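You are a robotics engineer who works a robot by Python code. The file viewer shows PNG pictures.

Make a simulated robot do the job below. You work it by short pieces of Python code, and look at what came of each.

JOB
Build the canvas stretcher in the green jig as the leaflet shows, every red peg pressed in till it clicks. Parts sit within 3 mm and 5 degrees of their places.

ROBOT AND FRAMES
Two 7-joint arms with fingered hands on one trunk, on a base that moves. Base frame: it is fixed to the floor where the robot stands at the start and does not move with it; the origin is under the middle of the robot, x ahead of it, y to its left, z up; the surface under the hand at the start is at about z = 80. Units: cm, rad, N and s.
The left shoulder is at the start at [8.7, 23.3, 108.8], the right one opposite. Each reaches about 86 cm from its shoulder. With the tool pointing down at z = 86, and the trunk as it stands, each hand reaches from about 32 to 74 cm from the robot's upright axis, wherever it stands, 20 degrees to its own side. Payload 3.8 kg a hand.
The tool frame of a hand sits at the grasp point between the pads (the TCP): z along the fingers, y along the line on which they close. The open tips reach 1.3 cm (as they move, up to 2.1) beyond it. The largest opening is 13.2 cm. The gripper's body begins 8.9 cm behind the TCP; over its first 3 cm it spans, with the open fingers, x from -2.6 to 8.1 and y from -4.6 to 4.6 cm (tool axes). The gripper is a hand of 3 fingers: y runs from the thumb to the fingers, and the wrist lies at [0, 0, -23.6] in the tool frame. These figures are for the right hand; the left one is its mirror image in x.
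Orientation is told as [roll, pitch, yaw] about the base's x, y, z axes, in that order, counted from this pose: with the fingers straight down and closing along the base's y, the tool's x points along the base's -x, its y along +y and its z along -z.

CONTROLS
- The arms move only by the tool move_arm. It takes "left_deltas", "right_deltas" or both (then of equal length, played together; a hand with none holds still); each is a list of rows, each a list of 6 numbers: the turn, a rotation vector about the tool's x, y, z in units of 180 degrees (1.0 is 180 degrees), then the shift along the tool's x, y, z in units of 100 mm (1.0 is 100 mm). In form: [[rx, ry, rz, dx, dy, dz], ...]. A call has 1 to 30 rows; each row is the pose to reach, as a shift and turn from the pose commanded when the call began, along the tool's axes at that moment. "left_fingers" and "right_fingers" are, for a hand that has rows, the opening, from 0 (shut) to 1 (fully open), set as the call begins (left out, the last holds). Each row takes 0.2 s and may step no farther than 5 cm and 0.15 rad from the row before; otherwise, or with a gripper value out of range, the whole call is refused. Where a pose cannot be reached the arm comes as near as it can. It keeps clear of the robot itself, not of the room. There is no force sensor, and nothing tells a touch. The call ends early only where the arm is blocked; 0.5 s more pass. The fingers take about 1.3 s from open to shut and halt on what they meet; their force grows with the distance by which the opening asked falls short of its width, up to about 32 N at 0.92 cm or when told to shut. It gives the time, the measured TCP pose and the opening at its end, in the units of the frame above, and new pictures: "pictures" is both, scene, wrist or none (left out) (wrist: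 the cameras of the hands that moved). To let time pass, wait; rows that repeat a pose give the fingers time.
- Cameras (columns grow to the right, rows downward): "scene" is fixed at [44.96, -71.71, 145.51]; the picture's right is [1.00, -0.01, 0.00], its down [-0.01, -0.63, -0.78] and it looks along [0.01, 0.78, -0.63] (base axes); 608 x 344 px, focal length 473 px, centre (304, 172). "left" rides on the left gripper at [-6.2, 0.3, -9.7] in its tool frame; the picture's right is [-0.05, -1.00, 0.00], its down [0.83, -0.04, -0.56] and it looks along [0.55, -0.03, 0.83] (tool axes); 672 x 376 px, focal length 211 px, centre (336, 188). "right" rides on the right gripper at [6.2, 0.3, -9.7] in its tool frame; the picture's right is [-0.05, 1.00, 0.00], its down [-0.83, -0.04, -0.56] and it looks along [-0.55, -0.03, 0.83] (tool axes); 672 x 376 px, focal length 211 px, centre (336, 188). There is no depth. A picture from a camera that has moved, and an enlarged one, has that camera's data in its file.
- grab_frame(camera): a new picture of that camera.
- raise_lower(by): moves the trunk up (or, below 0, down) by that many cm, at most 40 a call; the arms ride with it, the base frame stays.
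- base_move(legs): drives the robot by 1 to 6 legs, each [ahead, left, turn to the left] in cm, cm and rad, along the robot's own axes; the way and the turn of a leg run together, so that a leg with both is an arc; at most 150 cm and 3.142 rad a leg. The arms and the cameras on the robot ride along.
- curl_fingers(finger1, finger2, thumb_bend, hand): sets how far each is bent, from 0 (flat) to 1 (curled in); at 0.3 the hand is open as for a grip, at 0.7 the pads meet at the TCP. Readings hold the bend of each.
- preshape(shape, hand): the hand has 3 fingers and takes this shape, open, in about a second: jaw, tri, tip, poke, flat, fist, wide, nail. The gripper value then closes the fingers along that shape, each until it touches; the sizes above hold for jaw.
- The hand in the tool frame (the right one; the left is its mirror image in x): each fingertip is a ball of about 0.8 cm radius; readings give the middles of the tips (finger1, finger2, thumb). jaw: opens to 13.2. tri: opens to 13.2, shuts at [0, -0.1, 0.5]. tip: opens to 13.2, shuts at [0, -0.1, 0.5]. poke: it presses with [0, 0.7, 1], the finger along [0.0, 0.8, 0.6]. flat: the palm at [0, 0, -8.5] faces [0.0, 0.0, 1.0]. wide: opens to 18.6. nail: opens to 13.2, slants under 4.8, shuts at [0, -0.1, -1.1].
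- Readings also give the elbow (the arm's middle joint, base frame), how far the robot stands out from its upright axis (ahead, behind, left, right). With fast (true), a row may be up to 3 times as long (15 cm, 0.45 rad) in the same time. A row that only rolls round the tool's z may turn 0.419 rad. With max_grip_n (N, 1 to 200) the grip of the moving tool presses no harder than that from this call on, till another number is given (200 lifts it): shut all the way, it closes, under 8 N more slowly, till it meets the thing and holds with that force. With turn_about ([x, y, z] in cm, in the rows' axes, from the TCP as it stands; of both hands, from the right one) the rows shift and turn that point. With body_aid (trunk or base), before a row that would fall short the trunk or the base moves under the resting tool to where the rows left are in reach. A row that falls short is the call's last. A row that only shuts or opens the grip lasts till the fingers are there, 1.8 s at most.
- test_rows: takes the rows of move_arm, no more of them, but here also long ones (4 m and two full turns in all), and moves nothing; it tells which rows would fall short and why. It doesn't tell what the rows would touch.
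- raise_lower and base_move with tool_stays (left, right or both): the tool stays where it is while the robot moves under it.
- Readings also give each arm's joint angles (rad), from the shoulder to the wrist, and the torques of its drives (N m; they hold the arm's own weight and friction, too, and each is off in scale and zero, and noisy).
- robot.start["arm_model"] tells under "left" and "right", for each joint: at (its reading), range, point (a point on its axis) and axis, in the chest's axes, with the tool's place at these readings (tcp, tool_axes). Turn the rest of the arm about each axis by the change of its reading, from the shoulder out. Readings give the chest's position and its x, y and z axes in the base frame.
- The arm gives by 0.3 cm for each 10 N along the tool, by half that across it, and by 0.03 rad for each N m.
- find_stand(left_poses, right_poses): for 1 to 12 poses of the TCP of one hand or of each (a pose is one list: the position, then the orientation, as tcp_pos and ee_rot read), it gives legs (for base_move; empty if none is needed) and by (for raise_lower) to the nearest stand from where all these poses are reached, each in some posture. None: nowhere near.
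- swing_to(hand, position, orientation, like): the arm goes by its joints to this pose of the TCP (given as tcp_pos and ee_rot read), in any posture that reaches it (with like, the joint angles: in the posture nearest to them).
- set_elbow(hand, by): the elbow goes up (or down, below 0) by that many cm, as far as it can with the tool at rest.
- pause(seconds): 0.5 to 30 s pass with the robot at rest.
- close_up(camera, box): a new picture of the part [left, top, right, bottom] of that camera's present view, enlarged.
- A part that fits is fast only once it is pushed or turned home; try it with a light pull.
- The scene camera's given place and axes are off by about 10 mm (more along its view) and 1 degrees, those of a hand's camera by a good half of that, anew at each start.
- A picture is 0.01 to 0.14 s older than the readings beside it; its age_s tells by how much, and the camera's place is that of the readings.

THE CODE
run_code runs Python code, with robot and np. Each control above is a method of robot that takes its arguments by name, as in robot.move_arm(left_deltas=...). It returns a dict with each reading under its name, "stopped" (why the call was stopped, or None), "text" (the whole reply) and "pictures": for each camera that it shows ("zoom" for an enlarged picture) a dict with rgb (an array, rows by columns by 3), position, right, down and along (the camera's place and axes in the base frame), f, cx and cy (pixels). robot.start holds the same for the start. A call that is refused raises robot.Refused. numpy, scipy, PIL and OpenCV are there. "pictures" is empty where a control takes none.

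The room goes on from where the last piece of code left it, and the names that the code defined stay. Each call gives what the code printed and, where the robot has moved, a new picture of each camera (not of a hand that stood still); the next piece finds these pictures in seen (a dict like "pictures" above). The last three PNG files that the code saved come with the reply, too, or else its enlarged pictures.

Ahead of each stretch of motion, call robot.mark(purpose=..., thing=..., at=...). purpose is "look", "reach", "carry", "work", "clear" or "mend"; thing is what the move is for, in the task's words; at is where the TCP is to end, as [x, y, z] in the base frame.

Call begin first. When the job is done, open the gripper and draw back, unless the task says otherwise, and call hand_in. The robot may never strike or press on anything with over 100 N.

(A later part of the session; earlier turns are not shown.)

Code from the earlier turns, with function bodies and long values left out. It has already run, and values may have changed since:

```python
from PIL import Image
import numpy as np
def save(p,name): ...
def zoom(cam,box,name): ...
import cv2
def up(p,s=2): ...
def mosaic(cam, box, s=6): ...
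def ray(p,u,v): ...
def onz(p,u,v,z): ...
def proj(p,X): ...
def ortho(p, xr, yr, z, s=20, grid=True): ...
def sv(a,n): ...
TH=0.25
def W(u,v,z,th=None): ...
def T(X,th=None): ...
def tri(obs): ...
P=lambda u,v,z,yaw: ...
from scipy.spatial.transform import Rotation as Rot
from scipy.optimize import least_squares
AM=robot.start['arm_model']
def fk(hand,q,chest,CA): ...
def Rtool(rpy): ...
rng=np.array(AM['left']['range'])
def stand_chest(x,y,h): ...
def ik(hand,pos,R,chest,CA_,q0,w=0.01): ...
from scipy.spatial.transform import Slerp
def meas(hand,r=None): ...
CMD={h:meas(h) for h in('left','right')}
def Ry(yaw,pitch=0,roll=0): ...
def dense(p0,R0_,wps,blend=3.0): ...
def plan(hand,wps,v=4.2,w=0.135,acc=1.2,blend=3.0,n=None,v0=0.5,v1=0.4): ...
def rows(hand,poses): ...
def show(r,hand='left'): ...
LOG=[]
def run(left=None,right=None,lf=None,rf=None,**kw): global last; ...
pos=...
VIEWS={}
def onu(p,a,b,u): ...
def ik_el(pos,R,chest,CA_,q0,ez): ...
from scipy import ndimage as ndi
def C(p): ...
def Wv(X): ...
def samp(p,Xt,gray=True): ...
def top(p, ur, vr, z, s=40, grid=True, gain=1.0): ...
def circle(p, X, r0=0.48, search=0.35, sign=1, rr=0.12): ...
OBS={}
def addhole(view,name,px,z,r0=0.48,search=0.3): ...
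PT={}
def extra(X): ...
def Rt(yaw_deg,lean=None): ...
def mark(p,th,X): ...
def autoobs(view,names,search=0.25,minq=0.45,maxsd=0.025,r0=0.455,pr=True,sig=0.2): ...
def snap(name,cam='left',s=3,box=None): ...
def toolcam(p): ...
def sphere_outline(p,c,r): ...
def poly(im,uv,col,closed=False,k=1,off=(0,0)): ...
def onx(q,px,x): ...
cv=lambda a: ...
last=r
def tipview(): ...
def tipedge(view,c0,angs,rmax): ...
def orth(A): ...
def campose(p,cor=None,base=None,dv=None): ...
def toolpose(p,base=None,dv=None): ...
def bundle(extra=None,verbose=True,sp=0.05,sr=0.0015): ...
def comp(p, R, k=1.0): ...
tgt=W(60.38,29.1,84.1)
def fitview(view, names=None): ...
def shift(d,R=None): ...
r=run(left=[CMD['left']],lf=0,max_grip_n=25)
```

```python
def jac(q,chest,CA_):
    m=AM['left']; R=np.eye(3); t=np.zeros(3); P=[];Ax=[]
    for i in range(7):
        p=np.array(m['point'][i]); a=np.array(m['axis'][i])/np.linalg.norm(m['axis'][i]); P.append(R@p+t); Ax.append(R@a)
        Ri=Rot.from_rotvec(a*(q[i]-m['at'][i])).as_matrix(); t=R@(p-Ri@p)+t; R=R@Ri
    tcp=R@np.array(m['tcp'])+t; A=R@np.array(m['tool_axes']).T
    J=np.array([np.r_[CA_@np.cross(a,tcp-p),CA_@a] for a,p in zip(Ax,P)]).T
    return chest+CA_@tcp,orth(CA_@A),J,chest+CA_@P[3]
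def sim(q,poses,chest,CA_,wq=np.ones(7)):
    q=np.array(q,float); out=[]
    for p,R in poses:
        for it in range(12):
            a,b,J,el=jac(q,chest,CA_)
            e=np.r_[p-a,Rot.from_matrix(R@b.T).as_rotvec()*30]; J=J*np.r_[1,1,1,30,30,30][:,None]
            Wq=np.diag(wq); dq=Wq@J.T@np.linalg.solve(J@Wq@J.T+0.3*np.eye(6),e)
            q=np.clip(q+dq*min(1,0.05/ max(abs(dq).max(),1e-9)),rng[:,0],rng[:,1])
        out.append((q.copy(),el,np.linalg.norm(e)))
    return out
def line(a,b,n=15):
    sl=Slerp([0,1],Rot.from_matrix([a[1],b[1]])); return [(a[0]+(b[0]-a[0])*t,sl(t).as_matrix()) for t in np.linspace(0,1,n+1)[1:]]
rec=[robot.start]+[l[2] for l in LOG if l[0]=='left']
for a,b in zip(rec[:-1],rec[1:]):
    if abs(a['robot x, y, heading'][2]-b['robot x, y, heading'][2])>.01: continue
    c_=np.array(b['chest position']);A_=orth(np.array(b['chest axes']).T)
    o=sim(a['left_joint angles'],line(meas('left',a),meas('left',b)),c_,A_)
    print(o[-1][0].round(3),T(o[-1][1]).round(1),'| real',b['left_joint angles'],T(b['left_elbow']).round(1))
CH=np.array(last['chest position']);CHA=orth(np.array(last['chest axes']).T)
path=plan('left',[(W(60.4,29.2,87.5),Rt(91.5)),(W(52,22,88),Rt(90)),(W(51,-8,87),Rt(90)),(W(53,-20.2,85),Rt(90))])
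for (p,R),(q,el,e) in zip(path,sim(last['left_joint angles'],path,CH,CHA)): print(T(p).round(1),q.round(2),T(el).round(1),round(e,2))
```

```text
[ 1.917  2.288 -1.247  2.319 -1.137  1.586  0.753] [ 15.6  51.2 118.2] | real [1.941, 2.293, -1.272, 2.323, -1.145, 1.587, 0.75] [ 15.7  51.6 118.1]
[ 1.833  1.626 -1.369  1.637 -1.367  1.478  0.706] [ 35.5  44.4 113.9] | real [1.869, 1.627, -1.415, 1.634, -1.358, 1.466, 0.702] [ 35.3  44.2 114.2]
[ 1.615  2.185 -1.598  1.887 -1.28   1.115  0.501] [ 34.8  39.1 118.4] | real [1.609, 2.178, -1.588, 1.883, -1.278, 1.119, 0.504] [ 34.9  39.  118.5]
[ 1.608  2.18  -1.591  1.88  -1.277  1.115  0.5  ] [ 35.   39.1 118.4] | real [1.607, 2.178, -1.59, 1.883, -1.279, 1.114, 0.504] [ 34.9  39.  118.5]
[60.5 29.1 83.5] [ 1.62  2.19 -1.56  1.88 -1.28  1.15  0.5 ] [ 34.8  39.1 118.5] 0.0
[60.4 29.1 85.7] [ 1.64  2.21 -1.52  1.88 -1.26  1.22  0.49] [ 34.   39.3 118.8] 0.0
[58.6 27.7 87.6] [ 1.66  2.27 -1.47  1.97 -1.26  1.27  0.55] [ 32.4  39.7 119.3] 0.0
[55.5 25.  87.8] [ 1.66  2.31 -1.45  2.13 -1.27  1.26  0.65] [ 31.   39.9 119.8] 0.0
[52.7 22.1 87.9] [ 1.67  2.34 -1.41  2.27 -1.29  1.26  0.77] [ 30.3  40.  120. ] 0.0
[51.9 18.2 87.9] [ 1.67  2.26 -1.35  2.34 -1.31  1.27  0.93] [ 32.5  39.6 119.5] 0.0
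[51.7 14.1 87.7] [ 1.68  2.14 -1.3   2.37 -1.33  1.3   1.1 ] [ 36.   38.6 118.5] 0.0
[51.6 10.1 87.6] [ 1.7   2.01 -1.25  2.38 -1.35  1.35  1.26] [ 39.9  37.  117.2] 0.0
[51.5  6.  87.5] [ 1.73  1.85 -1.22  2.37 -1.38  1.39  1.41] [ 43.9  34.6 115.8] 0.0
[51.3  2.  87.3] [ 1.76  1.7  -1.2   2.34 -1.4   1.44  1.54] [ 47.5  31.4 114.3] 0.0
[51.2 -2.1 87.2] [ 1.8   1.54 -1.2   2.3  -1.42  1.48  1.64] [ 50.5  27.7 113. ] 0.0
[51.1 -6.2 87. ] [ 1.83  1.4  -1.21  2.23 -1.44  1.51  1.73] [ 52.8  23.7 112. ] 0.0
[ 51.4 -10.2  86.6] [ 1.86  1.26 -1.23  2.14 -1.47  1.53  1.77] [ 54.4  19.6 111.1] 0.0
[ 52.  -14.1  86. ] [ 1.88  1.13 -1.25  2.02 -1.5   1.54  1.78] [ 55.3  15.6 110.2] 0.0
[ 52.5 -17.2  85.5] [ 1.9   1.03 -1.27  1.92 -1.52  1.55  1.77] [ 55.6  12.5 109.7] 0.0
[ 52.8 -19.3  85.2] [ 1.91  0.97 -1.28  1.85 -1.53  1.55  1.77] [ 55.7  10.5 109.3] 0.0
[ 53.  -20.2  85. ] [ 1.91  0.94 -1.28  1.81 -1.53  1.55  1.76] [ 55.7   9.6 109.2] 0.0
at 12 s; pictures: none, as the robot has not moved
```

```python
R1c=C('R1')
print([T(onu(R1c,*a,84.0)).round(1) for a in [(822,642),(470,728),(820,582)]],T(onz(R1c,935,672,122)).round(1),T(onz(C('R0'),1275,860,80.2)).round(1))
print('edge',[T(onz(C('S1'),(a[0]/3-230)*6,(a[1]/3-50)*6,122)).round(1) for a in [(1820,742),(1065,0)]])
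Xl,e=tri([(C('S1'),820,716),(C('R1'),799,366)]);print('leaflet BL',T(Xl).round(1))
o,d=ray(R1c,746,562);n=W(0,1,0);print('leaflet TL',T(o+d*(T(Xl)[1]-o@n)/(d@n)).round(1))
def clear_pt(X):
    u,v,z=X; out={}
    out['shelf']=np.hypot(max(50-u,0),max(121.5-z,0))
    zb=112-(u-84)*0.5; out['bracket']=np.hypot(max(17-v,v-20.5,0),max((zb-z)*0.894,0))
    ul=61+(z-80)*0.36; out['leaflet']=np.linalg.norm([max(v+4.7,0),max((ul-u)*0.94,0),max(z-109,0)])
    out['wall']=83.8-u
    return out
def check(path,pr=False):
    res=sim(last['left_joint angles'],path,CH,CHA); worst={}
    for (p,R),(q,el,e) in zip(path,res):
        wr=p-23.6*R[:,2]; pts=[(el,4.6),(wr,3.7),((el+wr)/2,4.2),(el*.25+wr*.75,3.8),(p-12*R[:,2],4.6),(p-12*R[:,2]-6.5*R[:,0],2.0)]
        for X,r_ in pts:
            for k,d in clear_pt(T(X)).items(): worst[k]=min(worst.get(k,99),round(float(d-r_),1))
        worst['joint']=min(worst.get('joint',9),round(float(np.minimum(q-rng[:,0],rng[:,1]-q).min()),2)); worst['err']=max(worst.get('err',0),round(float(e),2))
        if pr: print(T(p).round(1),q.round(2),T(el).round(1))
    print('check',len(path),worst,'end elbow',T(res[-1][1]).round(1),res[-1][0].round(2)); return worst
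check(path)
def barmodel(L,wd,holes,notch=1.275,sh=None,topnotch=True):
    sh=L/2 if sh is None else sh; E=[]
    for s in(1,-1):
        for y in(wd/2,-wd/2): E.append(((s*(notch+.2),y,0),(s*(sh-.2),y,0)))
        if topnotch: E.append(((s*notch,-wd/2+.2,0),(s*notch,wd/2-.2,0)))
        E.append(((s*sh,-wd/2+.2,0),(s*sh,wd/2-.2,0)))
    return dict(holes=np.array(holes,float).reshape(-1,3),edges=np.array(E,float))
M_LB=barmodel(32,3.6,[(9.5,0,0),(-9.5,0,0)],sh=12.35)
M_SB=barmodel(24,3.6,[(10.2,0,0),(5.5,0,0),(-5.5,0,0),(-10.2,0,0),(0,0,-0.9)])
M_BS=barmodel(24,2.4,[])
M_BL=barmodel(32,2.4,[(14.2,0,0),(-14.2,0,0)],notch=-0.2,topnotch=False)
def tealmask(p):
    if 'mask' not in VIEWS[p]:
        im=cv2.GaussianBlur(VIEWS[p]['rgb'],(5,5),0).astype(int); R_,G,B=im[...,0],im[...,1],im[...,2]
        m=(G>R*1.25+3)&(B>R*1.2+3)&(G>=B-3)
        m=cv2.morphologyEx(m.astype(np.uint8),cv2.MORPH_OPEN,np.ones((3,3),np.uint8))
        VIEWS[p]['mask']=cv2.dilate(m,np.ones((9,9),np.uint8))>0
    return VIEWS[p]['mask']
def edge_meas(view,p,segs,search,step=0.5,thr=4):
    # segs: table-frame segments; returns (seg idx, t, pixel, normal)
    im=p['rgb'].astype(np.float32); H,Wd=im.shape[:2]; mk=tealmask(view); out=[]
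    for si,(a,b) in enumerate(segs):
        n=max(int(np.linalg.norm(b-a)/step),2); ts=(np.arange(n)+.5)/n
        X=Wv(a+(b-a)*ts[:,None]); dep=(X-p['position'])@p['along']
        uv=proj(p,X); tg=proj(p,X+Wv(b-a)*1e-3)-uv; tg/=np.linalg.norm(tg,axis=1)[:,None]; nr=np.stack([-tg[:,1],tg[:,0]],1)
        for t,c,tt,nn,dp in zip(ts,uv,tg,nr,dep):
            k=max(search*p['f']/max(dp,1),2.5)
            if dp<2 or not(k+8<c[0]<Wd-k-12 and k+8<c[1]<H-k-12) or mk[int(c[1]),int(c[0])]: continue
            s=np.arange(-k-3,k+3.01,0.5); G=c+s[None,:,None]*nn+np.arange(-3,4)[:,None,None]*tt-0.5
            pf=cv2.remap(im,G[...,0].astype(np.float32),G[...,1].astype(np.float32),cv2.INTER_LINEAR).mean(0)
            g=np.linalg.norm(ndi.gaussian_filter1d(pf,2,axis=0,order=1),axis=1)*2
            j=6+g[6:-6].argmax()
            if g[j]<thr or j in(6,len(g)-7): continue
            w=np.maximum(g[j-4:j+5]-0.5*g[j],0); out.append((si,t,c+nn*(w@s[j-4:j+5])/w.sum(),nn))
    return out
def Rz(a): return Rot.from_euler('z',a).as_matrix()
def fitobj(M,pos,Ro,views,static=None,searches=(0.35,0.15,0.06),prior=(0.5,0.05),r0=0.465,pr=True,draw=None,edges_in=None,minq=0.4):
    # pose of a part (table frame) from holes and edges; hand views get their own small correction
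    pos=np.array(pos,float); pos0=pos.copy(); Ro0=Ro.copy(); hv=[v for v in views if VIEWS[v]['cam']!='scene']
    for srch in searches:
        HM=[];EM=[];SM=[]
        for v in views:
            p=C(v); H,Wd=p['rgb'].shape[:2]
            def hole(X,rr0):
                uv=proj(p,Wv(X))
                if (Wv(X)-p['position'])@p['along']<2 or not(20<uv[0]<Wd-20 and 20<uv[1]<H-20): return
                c,r,q,sd=circle(p,X,rr0,max(srch,0.12),rr=0.04)
                if q>minq and sd<0.022 and abs(r-rr0)<0.035: return proj(p,Wv(c))
            for h in M['holes']:
                uv=hole(pos+Ro@h,r0)
                if uv is not None: HM.append((v,h,uv))
            if v in hv:
                for n in (static or []):
                    uv=hole(PT[n],0.465)
                    if uv is not None: SM.append((v,PT[n],uv))
            if len(M['edges']) and (edges_in is None or v in edges_in):
                em=edge_meas(v,p,pos+M['edges']@Ro.T,srch)
                if em: EM.append((v,np.array([M['edges'][s][0]*(1-t)+M['edges'][s][1]*t for s,t,_,_ in em]),np.array([e[2] for e in em]),np.array([e[3] for e in em])))
        def f(x,parts=False):
            P=pos0+x[:3]; R=Rot.from_rotvec(x[3:6]).as_matrix()@Ro0; cam={}
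            for v in views: cam[v]=campose(VIEWS[v],dv=x[6+6*hv.index(v):][:6] if v in hv else None)
            def pj(v,X):
                o,A=cam[v]; Y=(Wv(X)-o)@A; p=VIEWS[v]
                return np.stack([p['cx']+p['f']*Y[...,0]/Y[...,2],p['cy']+p['f']*Y[...,1]/Y[...,2]],-1)
            a=[(pj(v,P+R@h)-uv)/(0.5 if v in hv else 0.3) for v,h,uv in HM]
            b=[((pj(v,P+X@R.T)-uv)*nn).sum(1)/(1.5 if v in hv else 1.5) for v,X,uv,nn in EM]
            c=[(pj(v,X)-uv)/0.6 for v,X,uv in SM]
            if parts: return a,b,c
            return np.concatenate(a+b+c+[x[:3]/prior[0],x[3:6]/prior[1]]+[x[6+6*i:][:6]/([.07]*3+[.0015]*3) for i in range(len(hv))])
        x0=np.concatenate([pos-pos0,Rot.from_matrix(Ro@Ro0.T).as_rotvec()]+[VIEWS[v].get('dv',np.zeros(6)) for v in hv])
        s=least_squares(f,x0,loss='cauchy' if srch<0.2 else 'soft_l1',f_scale=1.5,x_scale=np.tile([.1]*3+[.005]*3,1+len(hv))); x=s.x
        pos=pos0+x[:3]; Ro=Rot.from_rotvec(x[3:6]).as_matrix()@Ro0
        for i,v in enumerate(hv): VIEWS[v]['dv']=x[6+6*i:][:6].copy()
    if pr:
        a,b,c=f(x,True); sd=np.sqrt(np.diag(np.linalg.inv(s.jac.T@s.jac)))
        print('fit pos',pos.round(3),'rpy',Rot.from_matrix(Ro).as_euler('xyz').round(4),'sd',sd[:6].round(3))
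        print('  holes',[(v,float(h[0]),float(h[1]),float(np.hypot(*e).round(1))) for (v,h,_),e in zip(HM,a)],'edges',[(m[0],len(e),float(np.median(abs(e)).round(2))) for m,e in zip(EM,b)],'static',len(c),np.round([np.hypot(*e) for e in c],1),'dv',x[6:].round(3))
    if draw:
        ims=[]
        for v,nm in zip(views,draw):
            p=C(v); im=p['rgb'].copy()
            for a_,b_ in pos+M['edges']@Ro.T:
                X=Wv(a_+(b_-a_)*np.linspace(0,1,20)[:,None]); X=X[(X-p['position'])@p['along']>2]
                if len(X)>1: poly(im,proj(p,X),(255,0,255))
            t=np.linspace(0,2*np.pi,30)
            for h in M['holes']:
                X=Wv(pos+(h+r0*np.stack([np.cos(t),np.sin(t),0*t],1))@Ro.T)
                if ((X-p['position'])@p['along']).min()>2: poly(im,proj(p,X),(255,0,255))
            if nm: sv(im,nm)
    return pos,Ro
RT=Rz(TH)
def inhand(view,pos,Ro):
    t,R=toolpose(VIEWS[view]); return R.T@(Wv(pos)-t),R.T@RT@Ro
def objpose(view,G):
    t,R=toolpose(VIEWS[view]); return T(t+R@G[0]),RT.T@R@G[1]
def toolfor(pos,Ro,G):
    R=RT@Ro@G[1].T; return Wv(np.array(pos,float))-R@G[0],R
c=(PT['lb2_L']+PT['lb2_R'])/2; d=PT['lb2_L']-PT['lb2_R']
pos,Ro=fitobj(M_LB,c,Rz(np.arctan2(d[1],d[0])),['L5','S5'],static=[n for n in PT if n.startswith(('sb','p'))],draw=['a.png','b.png'])
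G=inhand('L5',pos,Ro); print(G[0].round(3),Rot.from_matrix(G[1]).as_euler('xyz').round(4))
```

```text
[array([ 84. ,  16.5, 121.9]), array([ 84. , -40.7, 122.3]), array([ 84. ,  17.8, 112.3])] [ 64.7  17.8 122. ] [83.1 -2.7 80.2]
edge [array([ 51.9, -65.2, 122. ]), array([ 52.1, -14.3, 122. ])]
leaflet BL [61.5 -5.  80.3]
leaflet TL [ 76.8  -5.  106.9]
check 17 {'shelf': 3.0, 'bracket': 9.5, 'leaflet': 8.7, 'wall': 18.7, 'joint': 0.13, 'err': 0} end elbow [ 55.7   9.6 109.2] [ 1.91  0.94 -1.28  1.81 -1.53  1.55  1.76]
Traceback (most recent call last):
  File "code29", line 121, in <module>
    pos,Ro=fitobj(M_LB,c,Rz(np.arctan2(d[1],d[0])),['L5','S5'],static=[n for n in PT if n.startswith(('sb','p'))],draw=['a.png','b.png'])
           ~~~~~~^^^^^^^^^^^^^^^^^^^^^^^^^^^^^^^^^^^^^^^^^^^^^^^^^^^^^^^^^^^^^^^^^^^^^^^^^^^^^^^^^^^^^^^^^^^^^^^^^^^^^^^^^^^^^^^^^^^^^^^^
  File "code29", line 79, in fitobj
    em=edge_meas(v,p,pos+M['edges']@Ro.T,srch)
  File "code29", line 43, in edge_meas
    im=p['rgb'].astype(np.float32); H,Wd=im.shape[:2]; mk=tealmask(view); out=[]
                                                          ~~~~~~~~^^^^^^
  File "code29", line 37, in tealmask
    m=(G>R*1.25+3)&(B>R*1.2+3)&(G>=B-3)
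       ^^^^^^^^^^
ValueError: operands could not be broadcast together with shapes (1128,2016) (3,3)
at 12 s; pictures: none, as the robot has not moved
```

```python
def tealmask(p):
    if 'mask' not in VIEWS[p]:
        im=cv2.GaussianBlur(VIEWS[p]['rgb'],(5,5),0).astype(int); r_,g_,b_=im[...,0],im[...,1],im[...,2]
        m=(g_>r_*1.25+3)&(b_>r_*1.2+3)&(g_>=b_-3)
        m=cv2.morphologyEx(m.astype(np.uint8),cv2.MORPH_OPEN,np.ones((3,3),np.uint8))
        VIEWS[p]['mask']=cv2.dilate(m,np.ones((9,9),np.uint8))>0
    return VIEWS[p]['mask']
RT=Rz(TH)
def inhand(view,pos,Ro):
    t,R=toolpose(VIEWS[view]); return R.T@(Wv(pos)-t),R.T@RT@Ro
def objpose(view,G):
    t,R=toolpose(VIEWS[view]); return T(t+R@G[0]),RT.T@R@G[1]
def toolfor(pos,Ro,G):
    R=RT@Ro@G[1].T; return Wv(np.array(pos,float))-R@G[0],R
c=(PT['lb2_L']+PT['lb2_R'])/2; d=PT['lb2_L']-PT['lb2_R']
pos,Ro=fitobj(M_LB,c,Rz(np.arctan2(d[1],d[0])),['L5','S5'],static=[n for n in PT if n.startswith(('sb','p'))],draw=['a.png','b.png'])
G=inhand('L5',pos,Ro); print(G[0].round(3),Rot.from_matrix(G[1]).as_euler('xyz').round(4))
```

```text
fit pos [60.442 24.819 82.555] rpy [-0.0274  0.001   1.5963] sd [0.007 0.01  0.009 0.001 0.008 0.001]
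  holes [('L5', 9.5, 0.0, 0.9), ('L5', -9.5, 0.0, 0.6), ('S5', 9.5, 0.0, 0.7)] edges [('L5', 92, 0.11), ('S5', 56, 0.11)] static 9 [0.3 0.2 0.2 0.  0.3 0.1 0.2 0.1 0.3] dv [-0.089 -0.075 -0.035  0.    -0.     0.   ]
[ 4.358  0.02  -0.138] [ 3.1145  0.0019 -3.1379]
at 12 s; pictures: b.png
```

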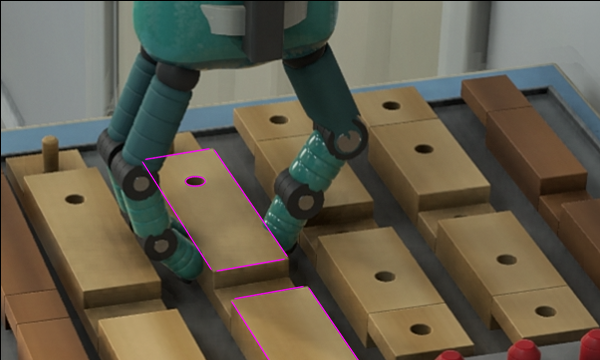

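```python
CMD['left']=(CMD['left'][0]+W(-0.14,0.1,0.04),Rot.from_rotvec([-0.0045,-0.0023,0.0048]).as_matrix()@CMD['left'][1])
JIG=dict(c=np.array([42.77,-24.48,81.5]),yaw=-0.0035)
def J(a,b,z): return JIG['c']+Rz(JIG['yaw'])@np.array([a,b,z],float)
p1,R1_=toolfor(J(10.2,0,1.8+1.3),Rz(np.pi/2+JIG['yaw']),G)
p0,R0_=CMD['left']
path=plan('left',[(p0+[0,0,5.0],R0_),(W(54,18,87.8),R1_),(W(53,-12,87.5),R1_),(p1+[0,0,1.5],R1_),(p1,R1_)],blend=[2.5,8,3,1])
check(path)
mark('carry','first long bar',p1)
r=run(left=path)
print(r['left_fingertips'])
snap('L6'); snap('S6','scene',6,[300,160,440,330])
pos,Ro=fitobj(M_LB,*objpose('L6',G),['L6','S6'],draw=['l.png','b.png'],searches=(0.6,0.3,0.15,0.06))
G=inhand('L6',pos,Ro); print(G[0].round(3),Rot.from_matrix(G[1]).as_euler('xyz').round(4))
sv(cv2.resize(np.array(Image.open('l.png')),None,fx=.66,fy=.66,interpolation=cv2.INTER_AREA),'a.png')
```

```text
check 17 {'shelf': 3.1, 'bracket': 9.0, 'leaflet': 8.2, 'wall': 18.8, 'joint': 0.23, 'err': 0} end elbow [ 55.7   9.7 109.2] [ 1.92  0.95 -1.31  1.8  -1.5   1.52  1.74]
left t 15.8 stopped None uvz [ 53.   -20.17  84.4 ] cmd [ 52.99 -20.16  84.45] rpy [0.023, 0.0, 1.824] rot err [ 0.0028 -0.0035  0.0029] open 3.21 elbow [ 55.5   9.5 109.4] q [1.93, 0.948, -1.318, 1.794, -1.501, 1.515, 1.742]
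[[-1.25, 2.4, 0.53], [1.15, 2.36, 0.44], [0.02, -2.29, 0.33]]
fit pos [ 53.075 -24.814  84.532] rpy [-0.005  -0.0185  1.5733] sd [0.034 0.067 0.076 0.002 0.006 0.001]
  holes [('L6', 9.5, 0.0, 1.0), ('L6', -9.5, 0.0, 0.5), ('S6', 9.5, 0.0, 0.8), ('S6', -9.5, 0.0, 0.5)] edges [('L6', 93, 0.15), ('S6', 83, 0.07)] static 0 [] dv [ 0.137 -0.255  0.046  0.001  0.     0.001]
[ 4.364  0.015 -0.091] [ 3.1137  0.0172 -3.1399]
at 16 s; pictures: scene, left, b.png, a.png
```

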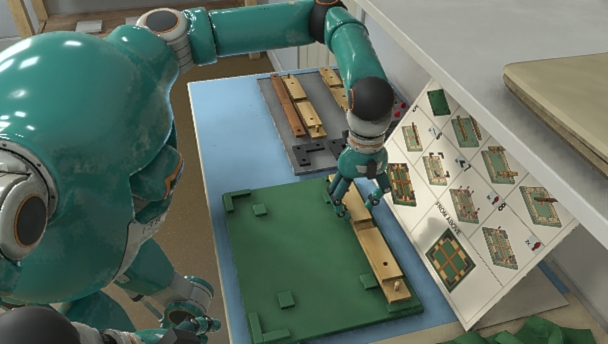

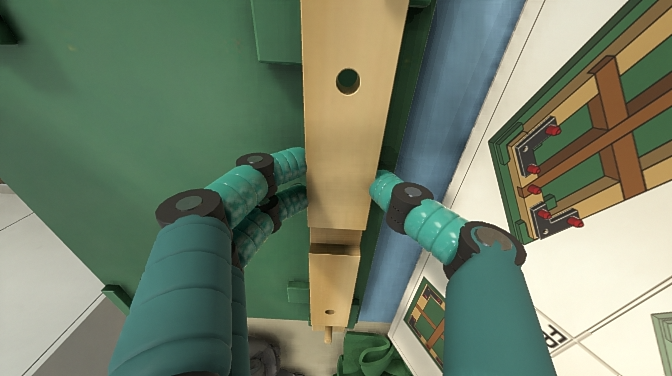

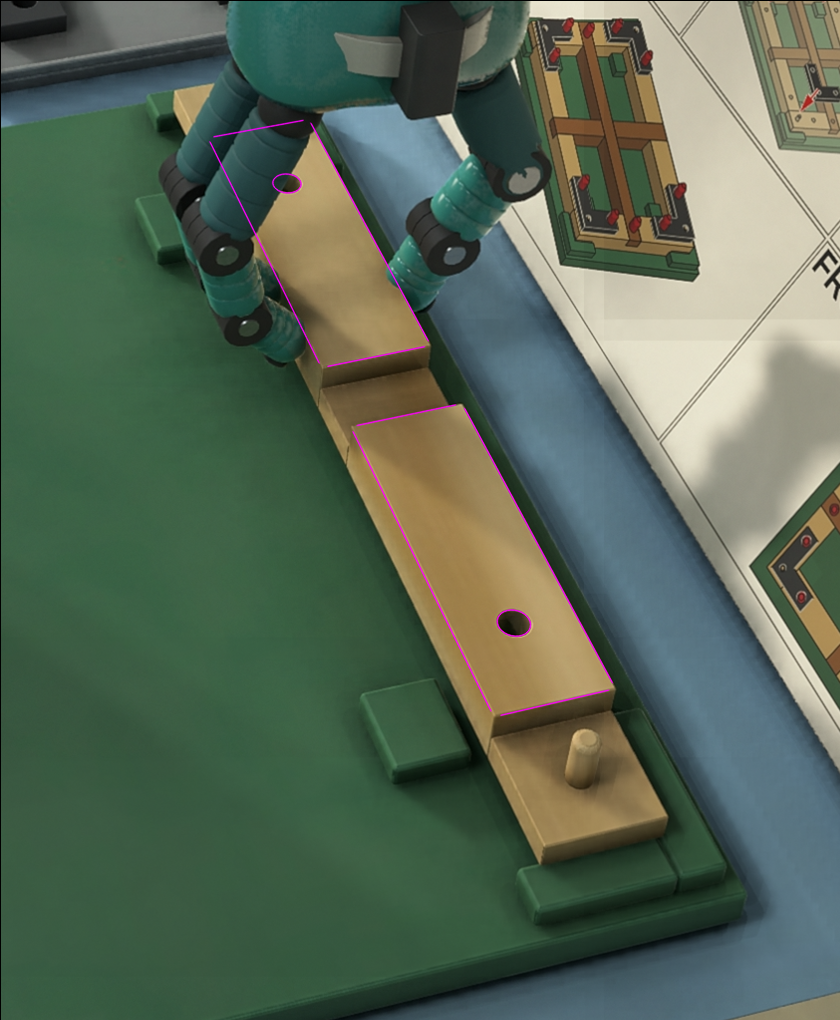

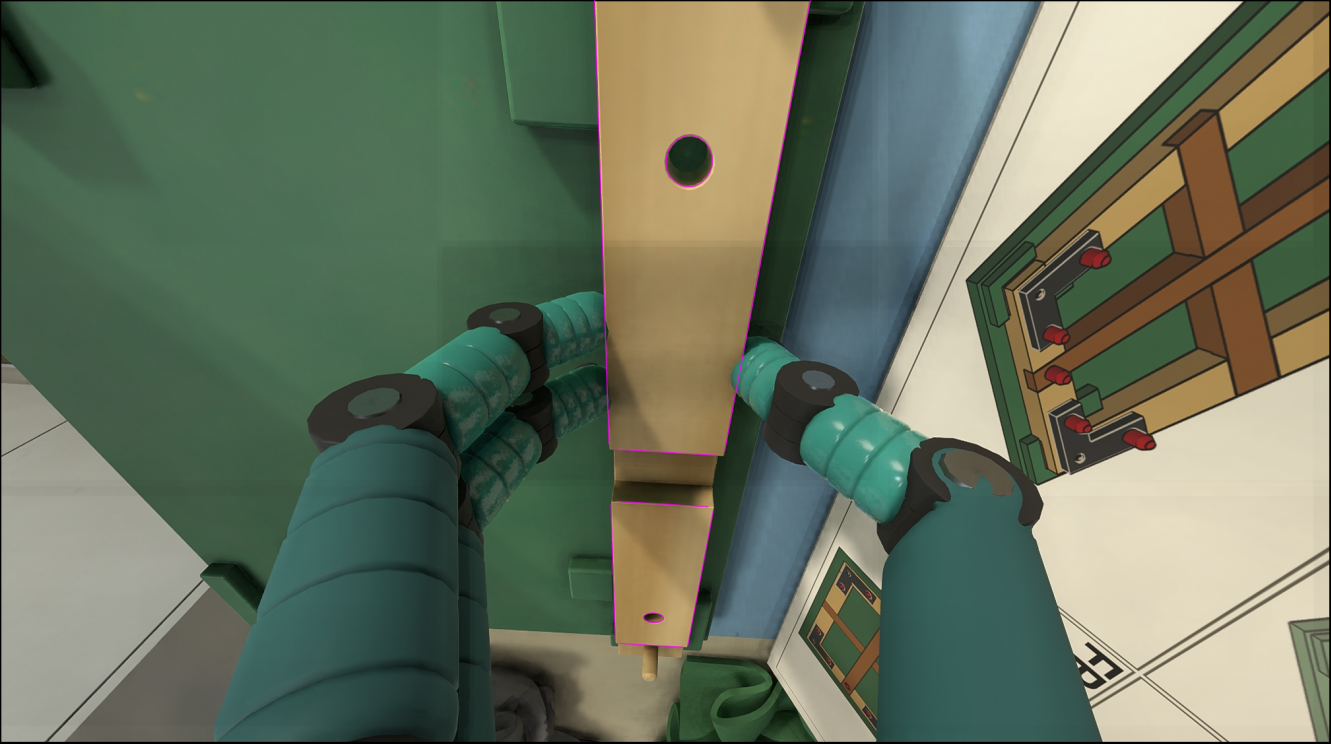

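```python
def speck(view,X,rad=0.7):
    p=C(view); g=np.arange(-rad,rad,0.02); U,V=np.meshgrid(g,g,indexing='ij')
    im=samp(p,np.stack([X[0]+U,X[1]+V,np.full_like(U,X[2])],-1),False).astype(np.float32)
    m=(im[...,0]-0.5*im[...,1]-0.5*im[...,2])/(im.mean(-1)+10); m=ndi.gaussian_filter(m,3)-ndi.gaussian_filter(m,15)
    m[:8]=m[-8:]=0; m[:,:8]=m[:,-8:]=0
    i=np.unravel_index(m.argmax(),m.shape); w=np.maximum(m-0.5*m[i],0)*(np.hypot(U-U[i],V-V[i])<0.25)
    c=np.array([X[0]+(w*U).sum()/w.sum(),X[1]+(w*V).sum()/w.sum(),X[2]]); return c,m[i],proj(p,Wv(c))
SJ=C('SJ')
for n,(r_,c_) in {'k_red':(419,199),'k_y1':(567,318),'k_r2':(316,298),'k_y2':(68,306)}.items():
    X=T(onz(SJ,*proj(SJ,W(58-r_/30,-5-c_/30,82.3)),81.5)); PT[n]=X
    for v in('SJ','R0','L6'):
        if v=='L6' and n=='k_red': continue
        if v=='L6': VIEWS['L6']['dv']=np.array([.137,-.255,.046,0,0,0])
        c,q,uv=speck(v,X,0.5); print(n,v,c.round(2),round(float(q),3))
        OBS[(v,n)]=(uv,0.02*C(v)['f']/np.linalg.norm(C(v)['position']-Wv(X)))
for n,x in(('lb2_L@6',9.5),('lb2_R@6',-9.5)):
    PT[n]=pos+Ro@[x,0,0]
    for v in('L6','S6'): autoobs(v,[n],r0=0.465,sig=0.4)
for n in list(PT):
    if ('L5',n) in OBS and n.startswith('lb'): del OBS[('L5',n)]
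def extra(X):
    o=[]
    for pre in(('lb','sb'),('p1','p2','p3','p4'),('k_',)):
        z=np.array([X[n][2] for n in X if n.startswith(pre) and not n.endswith('_M') and '@' not in n and 'pin' not in n]); o+=list((z-z.mean())/0.01)
    for a,b,d in[('lb2_L@6','lb2_R@6',19),('lb2_L','lb2_R',19),('lb1_L','lb1_R',19),('lbr_L','lbr_R',28.4),('sb1_LL','sb1_RR',20.4),('sb2_LL','sb2_RR',20.4)]: o.append((np.linalg.norm(X[a]-X[b])-d)/0.01)
    return np.array(o)
print([round(float(np.linalg.norm(PT[a]-PT[b])),3) for a,b in[('lb2_L','lb2_R'),('lbr_L','lbr_R'),('sb1_LL','sb1_RR')]])
sd=bundle(extra,sp=0.07)
for n in ('lb1_L','lb2_L','sb1_M','p1a','p4b','k_red','k_y1','k_y2','lb2_L@6','lb2_R@6'): print(n,PT[n].round(2),sd[n].round(2))
```

```text
k_red SJ [ 44.26 -10.79  81.5 ] 0.66
k_red R0 [ 44.29 -10.93  81.5 ] 0.676
k_y1 SJ [ 39.25 -14.79  81.5 ] 0.13
k_y1 R0 [ 39.28 -14.95  81.5 ] 0.131
k_y1 L6 [ 39.03 -15.    81.5 ] 0.107
k_r2 SJ [ 47.74 -14.09  81.5 ] 0.114
k_r2 R0 [ 47.77 -14.24  81.5 ] 0.098
k_r2 L6 [ 47.6  -14.31  81.5 ] 0.119
k_y2 SJ [ 56.11 -14.37  81.5 ] 0.135
k_y2 R0 [ 56.15 -14.52  81.5 ] 0.116
k_y2 L6 [ 56.07 -14.59  81.5 ] 0.128
lb2_L@6 [0.002 0.005] 0.466 1.02 0.006 ok
lb2_L@6 [-0.005  0.008] 0.476 0.49 0.008 ok
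lb2_R@6 [-0.024 -0.049] 0.455 0.79 0.013 ok
lb2_R@6 [ 0.001 -0.005] 0.476 1.04 0.004 ok
[19.059, 28.492, 20.461]
left [-0.2205 -0.0911  0.0487 -0.0032 -0.0036  0.001 ] sd [0.0294 0.0281 0.0415 0.0008 0.0011 0.0013]
right [-0.3536 -0.5592  0.3793 -0.0048 -0.0019  0.0003] sd [0.0915 0.108  0.1018 0.0017 0.0019 0.0021]
scene [-0.1655 -0.6816 -0.4275 -0.0042  0.0065  0.001 ] sd [0.1526 0.0715 0.0826 0.0004 0.0012 0.001 ]
{0: array([ 0.11551977, -0.04281767,  0.00246912]), 1: array([0., 0., 0.])}
tips [[-1.9, 1.2], [1.1, -0.6], [-1.5, -1.5], [0.4, 0.0], [0.7, 0.8], [0.9, 2.5], [0.5, 0.9]]
S1 22 rms 0.04 worst lb2_L [-0.1 -0. ] [0.]
L1 19 rms 0.06 worst sb2_M [-0.   0.2] [ 0.0003  0.0307  0.0331 -0.0023 -0.0024  0.0008]
L0 1 rms 0.0 worst lbr_L [-0. -0.] [ 0.0212  0.0083  0.0073  0.0002 -0.0003 -0.0003]
R0 17 rms 0.04 worst k_y2 [0.  0.1] [-0.0063 -0.0096 -0.0166 -0.     -0.0002 -0.    ]
L2 18 rms 0.1 worst lb2_L [ 0.3 -0.4] [-0.0145 -0.0295 -0.0283 -0.0005  0.0005 -0.0002]
L3 18 rms 0.07 worst lb2_L [ 0.3 -0.1] [ 0.0152  0.0477 -0.0143  0.0012  0.0007 -0.0004]
L4 17 rms 0.16 worst lb2_L [-0.4  0.8] [ 0.0176 -0.0432  0.0162  0.0012  0.0005 -0.0005]
L5 9 rms 0.03 worst sb2_M [ 0.1 -0. ] [-0.0692 -0.0303 -0.0144 -0.0001 -0.0002 -0.0003]
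SJ 4 rms 0.07 worst k_r2 [-0.1  0. ] [0.]
L6 5 rms 0.06 worst k_r2 [ 0.1 -0.1] [ 0.0309  0.024   0.0141 -0.0002 -0.      0.0005]
S6 2 rms 0.03 worst lb2_R@6 [-0.  0.] [0.]
lb1_L [54.56 34.18 82.54] [0.05 0.05 0.05]
lb2_L [60.25 34.34 82.54] [0.05 0.05 0.05]
sb1_M [65.95 29.16 81.63] [0.05 0.05 0.05]
p1a [48.4   0.68 81.53] [0.05 0.05 0.05]
p4b [78.9   5.33 81.53] [0.06 0.06 0.05]
k_red [ 44.22 -10.72  81.65] [0.06 0.06 0.05]
k_y1 [ 39.23 -14.69  81.65] [0.06 0.06 0.05]
k_y2 [ 55.99 -14.31  81.65] [0.06 0.05 0.05]
lb2_L@6 [ 53.03 -15.03  84.65] [0.06 0.05 0.05]
lb2_R@6 [ 53.03 -34.03  84.33] [0.08 0.05 0.06]
at 16 s; pictures: none, as the robot has not moved
```

```python
def corners(v,z,s=60,gain=1.7):
    p=C(v)
    return np.vstack([np.hstack([top(p,u,vv,z,s,gain=gain) for vv in((-16,-6),(-43,-33))]) for u in((48,57),(28.5,37.5))])
sv(corners('SJ',82.45),'a.png'); sv(corners('R0',82.45),'b.png')
```

```text
at 16 s; pictures: a.png, b.png
```

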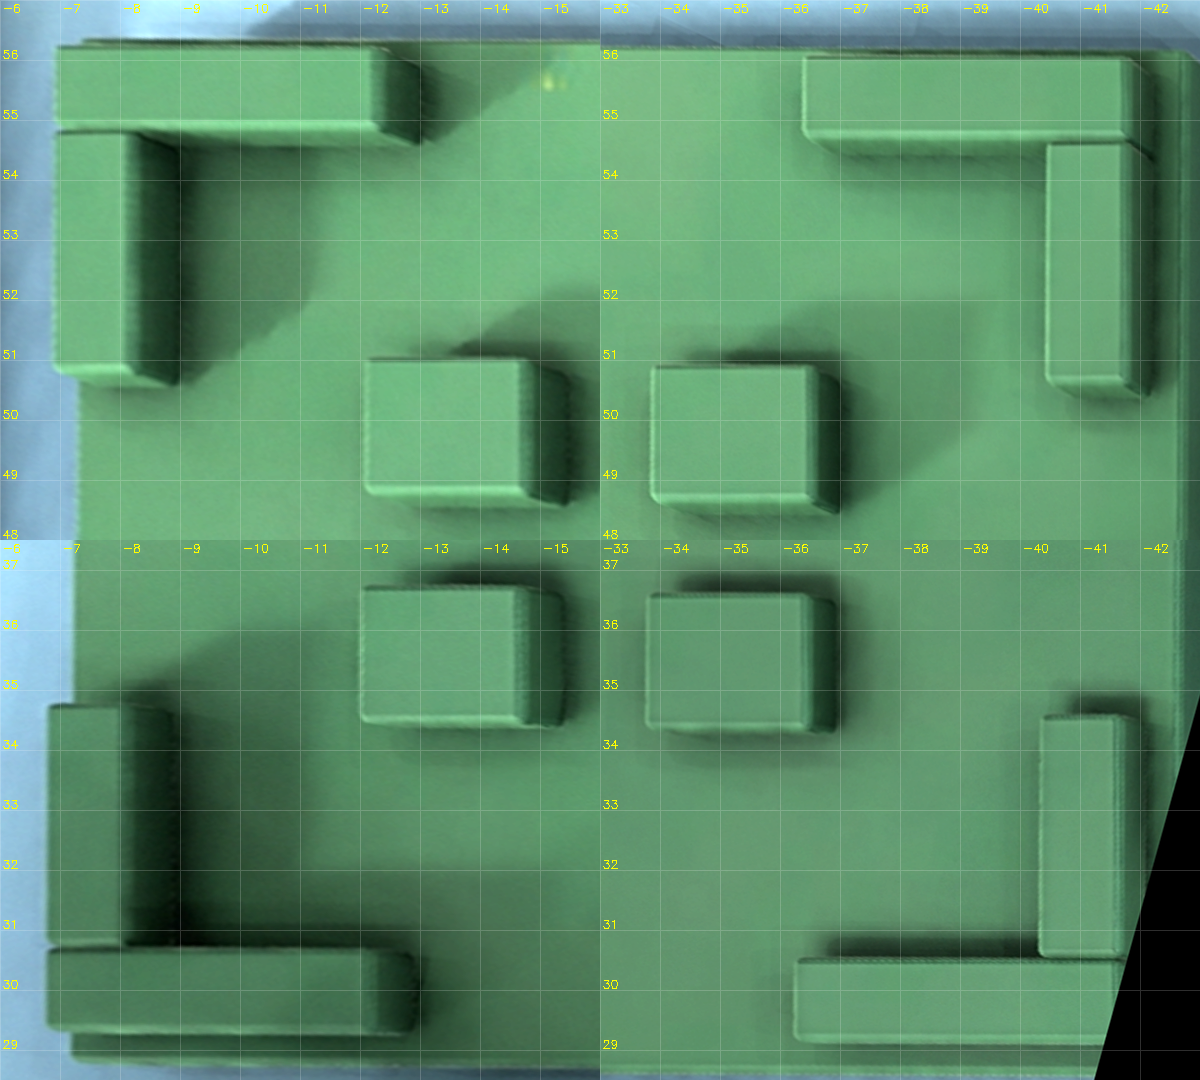

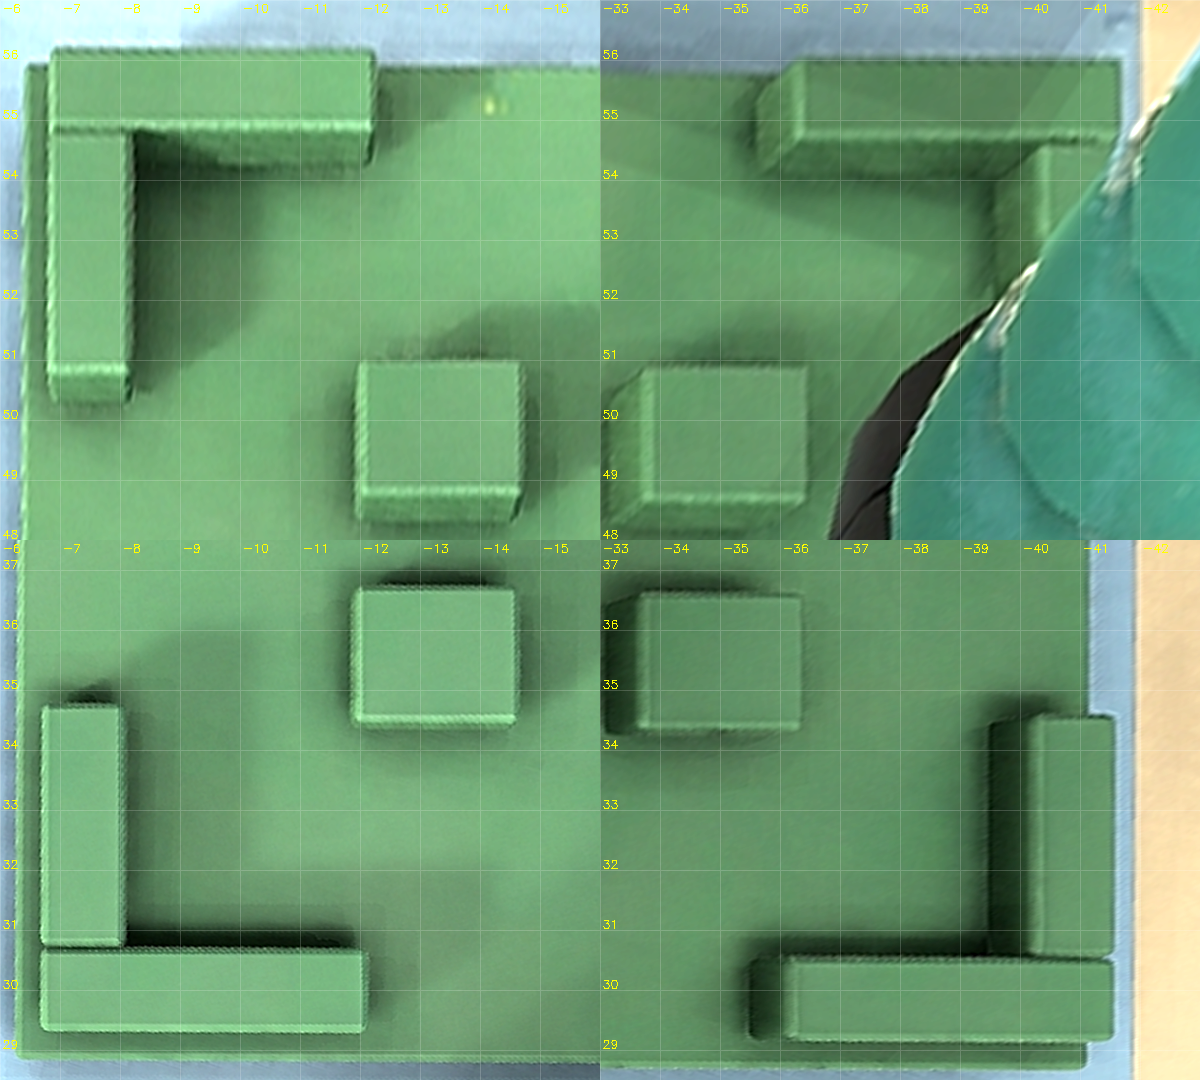

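```python
JIG=dict(c=np.array([42.70,-24.24,81.65]),yaw=-0.0058)
KS=['k_red','k_y1','k_r2','k_y2']
pos,Ro=fitobj(M_LB,*objpose('L6',G),['L6','S6'],searches=(0.15,0.06))
G=inhand('L6',pos,Ro)
def corr_cmd(pos,Ro,tpos,tR,k=1.0):
    # command that moves the held part from its measured pose to the wanted one
    pc,Rc=CMD['left']; D=RT@Rot.from_rotvec(k*Rot.from_matrix(tR@Ro.T).as_rotvec()).as_matrix()@RT.T
    pm,_=meas('left'); off=Wv(pos)-pm
    return pc+Wv(np.array(tpos)-pos)+off-D@off,D@Rc
def jrel(pos,Ro,M=None,pts=None):
    Q=Rz(-JIG['yaw']); 
    print('in jig: centre',(Q@(pos-JIG['c'])).round(3),'rpy',Rot.from_matrix(Q@Ro).as_euler('xyz').round(4),*[(Q@(pos+Ro@np.array(x,float)-JIG['c'])).round(2) for x in (pts or [])])
jrel(pos,Ro,pts=[(16,0,-1.8),(-16,0,-1.8)])
tR=Rz(np.pi/2+JIG['yaw'])
r=run(left=plan('left',[corr_cmd(pos,Ro,J(10.2,0,1.8+0.9),tR)],n=2))
snap('L7'); snap('S7','scene',6,[300,160,440,330])
pos,Ro=fitobj(M_LB,*objpose('L7',G),['L7','S7'],searches=(0.3,0.15,0.06))
G=inhand('L7',pos,Ro); jrel(pos,Ro,pts=[(16,0,-1.8),(-16,0,-1.8)])
```

```text
fit pos [ 53.031 -24.533  84.493] rpy [-0.0023 -0.0166  1.5702] sd [0.022 0.042 0.048 0.001 0.006 0.001]
  holes [('L6', 9.5, 0.0, 1.1), ('L6', -9.5, 0.0, 0.3), ('S6', 9.5, 0.0, 0.4), ('S6', -9.5, 0.0, 0.2)] edges [('L6', 93, 0.14), ('S6', 80, 0.05)] static 0 [] dv [ 0.026  0.026  0.025 -0.    -0.     0.   ]
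in jig: centre [10.333 -0.233  2.843] rpy [-0.0023 -0.0166  1.576 ] [10.25 15.79  1.31] [ 10.42 -16.2    0.78]
left t 16.5 stopped None uvz [ 53.03 -19.87  84.05] cmd [ 52.88 -19.93  84.24] rpy [0.027, 0.017, 1.814] rot err [ 0.0019 -0.002  -0.0018] open 3.21 elbow [ 55.5  10.3 109.3] q [1.916, 0.963, -1.314, 1.813, -1.506, 1.497, 1.733]
fit pos [ 52.911 -24.252  84.082] rpy [ 0.001  -0.024   1.5611] sd [0.021 0.041 0.047 0.001 0.006 0.001]
  holes [('L7', 9.5, 0.0, 1.0), ('L7', -9.5, 0.0, 0.3), ('S7', 9.5, 0.0, 0.5), ('S7', -9.5, 0.0, 0.5)] edges [('L7', 91, 0.14), ('S7', 83, 0.07)] static 0 [] dv [-0.083 -0.016 -0.004  0.    -0.     0.002]
in jig: centre [10.211  0.047  2.432] rpy [ 0.001  -0.024   1.5669] [10.27 16.09  1.02] [ 10.15 -15.9    0.25]
at 16 s; pictures: scene, left, 316_zoom.png, 317_zoom.png, 318_zoom.png
```

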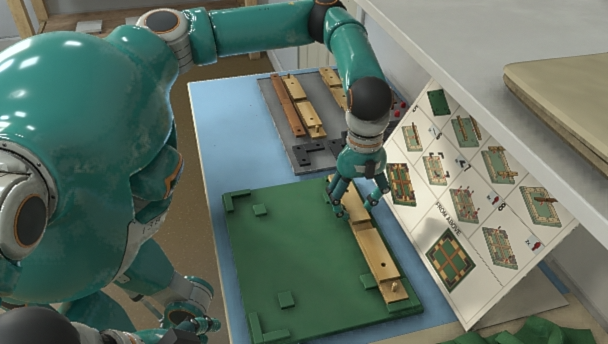

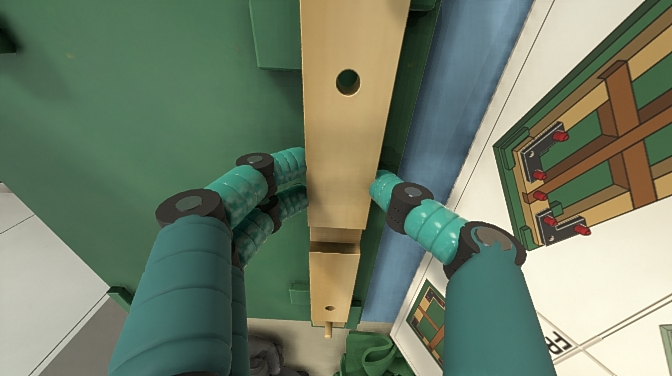

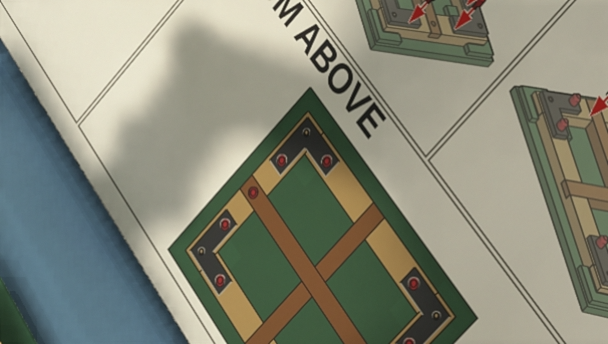

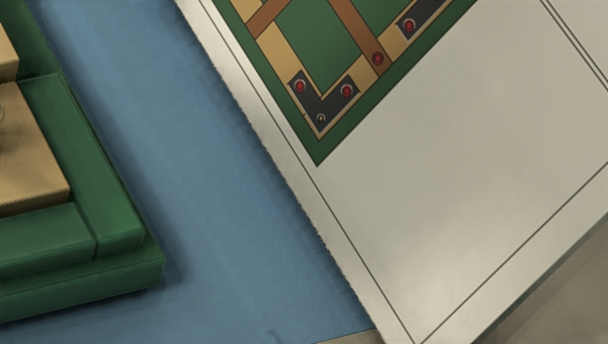

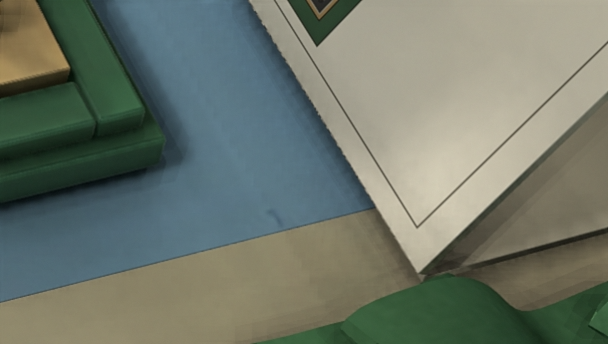

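```python
r=run(left=plan('left',[shift((-0.03,-0.05,-0.82))],n=3))
snap('L8'); snap('S8','scene',6,[300,160,440,330])
pos,Ro=fitobj(M_LB,J(10.2,0,1.8),tR,['L8','S8'],searches=(0.4,0.15,0.06),draw=[None,'b.png'])
jrel(pos,Ro,pts=[(16,0,-1.8),(-16,0,-1.8)]); print(last['left_joint torques'])
```

```text
left t 17.3 stopped None uvz [ 52.92 -19.95  83.32] cmd [ 52.85 -19.98  83.42] rpy [0.027, 0.017, 1.816] rot err [ 0.0019 -0.002   0.0002] open 3.21 elbow [ 55.6  10.2 108.7] q [1.902, 0.958, -1.321, 1.812, -1.522, 1.485, 1.735]
fit pos [ 52.865 -24.35   83.434] rpy [0.0012 0.0003 1.5618] sd [0.022 0.043 0.049 0.001 0.006 0.001]
  holes [('L8', 9.5, 0.0, 1.2), ('L8', -9.5, 0.0, 0.4), ('S8', 9.5, 0.0, 0.2), ('S8', -9.5, 0.0, 0.2)] edges [('L8', 92, 0.13), ('S8', 85, 0.06)] static 0 [] dv [-0.014 -0.023 -0.033 -0.     0.     0.   ]
in jig: centre [10.165 -0.051  1.784] rpy [0.0012 0.0003 1.5676] [10.21 15.95 -0.02] [ 10.11 -16.05  -0.01]
[15.15, 3.52, 7.79, -1.04, -0.07, -0.29, 0.05]
at 17 s; pictures: scene, left, b.png
```

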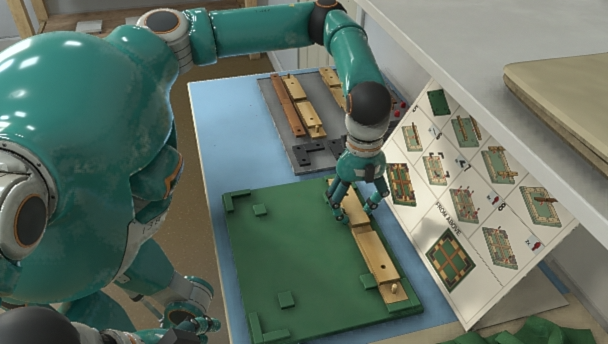

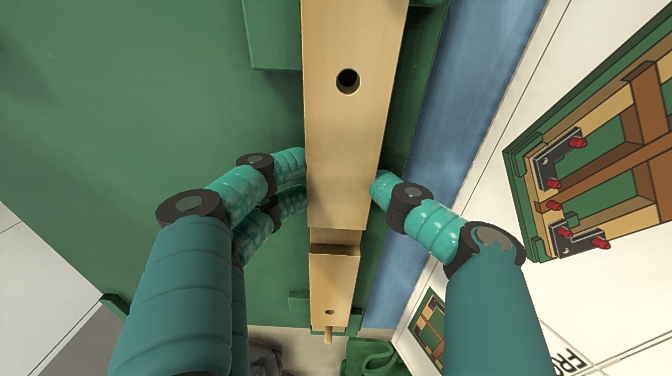

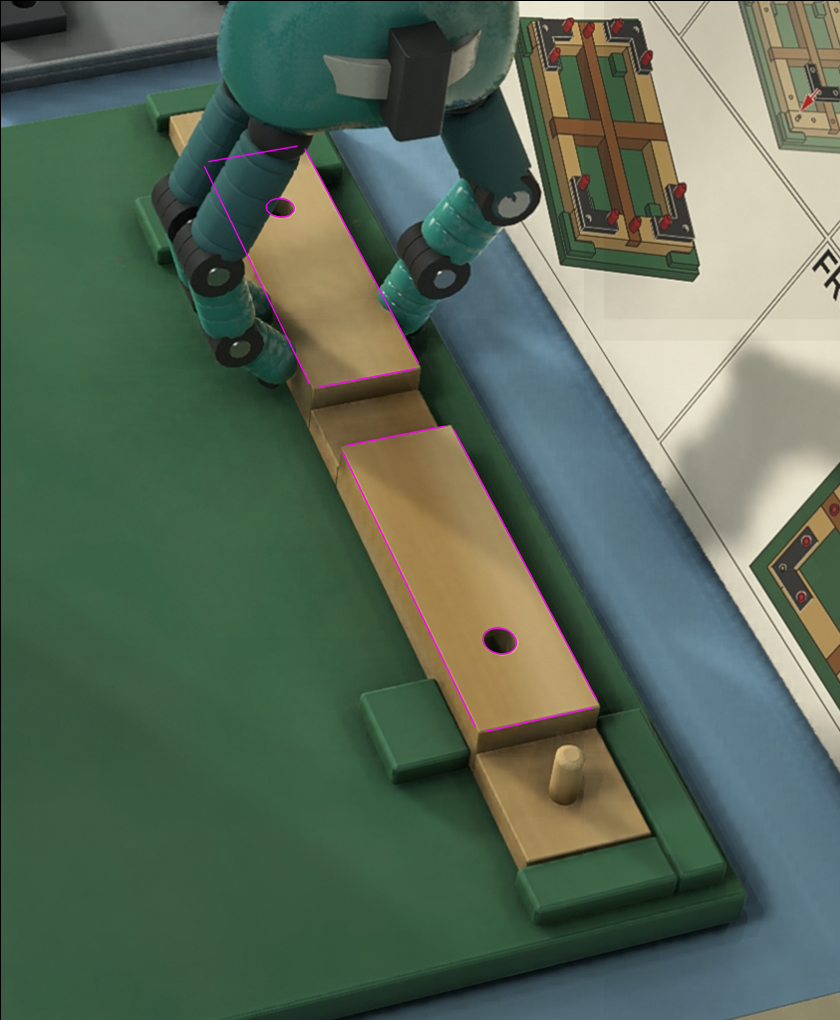

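```python
PARTS={'LBfar':(pos,Ro)}
snap('ST','scene',6,[255,60,400,180])
c=(PT['lb1_L']+PT['lb1_R'])/2
p1_,R1b=fitobj(M_LB,c,Rz(np.pi/2+0.005),['ST'],searches=(0.4,0.15,0.06),prior=(np.array([.5,.5,.005]),np.array([.001,.001,.05])))
c=(PT['lbr_L']+PT['lbr_R'])/2; d=PT['lbr_L']-PT['lbr_R']
pb,Rb=fitobj(M_BL,c,Rz(np.arctan2(d[1],d[0])),['ST'],searches=(0.4,0.15,0.06),prior=(np.array([.5,.5,.005]),np.array([.001,.001,.05])))
face=p1_[0]-1.8; edge=pb[0]+1.2+(p1_[1]-pb[1])*Rb[0,0]/Rb[1,0]; print(face,edge)
yw=np.degrees(np.arctan2(R1b[1,0],R1b[0,0]))
hov=W((face+edge)/2+0.05+3.05,p1_[1],84.5)
p0,R0_=CMD['left']
path=[CMD['left']]+plan('left',[(p0+[0,0,3.8],R0_),(W(54,10,87.5),Rt(yw)),(hov+[0,0,2.5],Rt(yw)),(hov,Rt(yw))],blend=[2,5,2.5])
check(path)
mark('reach','second long bar',hov)
r=run(left=path,lf=4.6/13.2,max_grip_n=200)
print(r['left_fingertips'])
snap('L9'); snap('S9','scene',6,[255,60,400,180])
STAT=[n for n in PT if n.startswith(('sb','p'))]
p1_,R1b=fitobj(M_LB,p1_,R1b,['L9','S9'],static=STAT,searches=(0.3,0.15,0.06),draw=[None,'b.png'])
t,R=toolpose(VIEWS['L9']); print(T(t).round(2),[T(t+R@x).round(2) for x in VIEWS['L9']['tips']])
```

```text
fit pos [54.406 24.679 82.535] rpy [-0.     -0.      1.5752] sd [0.007 0.016 0.005 0.001 0.001 0.001]
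  holes [('ST', 9.5, 0.0, 0.2), ('ST', -9.5, 0.0, 0.2)] edges [('ST', 108, 0.05)] static 0 [] dv []
fit pos [50.325 25.195 82.536] rpy [0.0001 0.0001 1.5524] sd [0.008 0.019 0.005 0.001 0.001 0.001]
  holes [('ST', 14.2, 0.0, 0.3), ('ST', -14.2, 0.0, 1.8)] edges [('ST', 125, 0.3)] static 0 [] dv []
52.60550989568023 51.51526896652371
check 16 {'shelf': 3.1, 'bracket': 8.9, 'leaflet': 7.9, 'wall': 23.5, 'joint': 0.22, 'err': 0} end elbow [ 32.   39.7 119.6] [ 1.62  2.28 -1.51  2.15 -1.33  1.15  0.68]
left t 21.7 stopped None uvz [55.21 24.6  84.43] cmd [55.16 24.68 84.5 ] rpy [0.006, -0.002, 1.821] rot err [ 0.0004  0.0063 -0.0042] open 4.61 elbow [ 32.2  39.5 119.4] q [1.609, 2.274, -1.501, 2.149, -1.326, 1.155, 0.679]
[[-1.17, 3.16, 0.51], [1.23, 3.1, 0.52], [0.03, -3.18, 0.39]]
fit pos [54.405 24.674 82.535] rpy [-0.0051 -0.0001  1.5753] sd [0.007 0.012 0.01  0.001 0.008 0.001]
  holes [('L9', -9.5, 0.0, 0.5), ('S9', 9.5, 0.0, 0.3), ('S9', -9.5, 0.0, 0.1)] edges [('L9', 83, 0.13), ('S9', 85, 0.04)] static 12 [0.1 0.3 0.3 0.2 0.1 0.1 0.  0.2 0.1 0.5 0.3 0.3] dv [-0.051  0.117  0.084  0.    -0.     0.001]
[55.19 24.72 84.51] [array([52.03, 25.89, 84.03]), array([52.09, 23.49, 84.01]), array([58.37, 24.7 , 84.11])]
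at 22 s; pictures: scene, left, b.png
```

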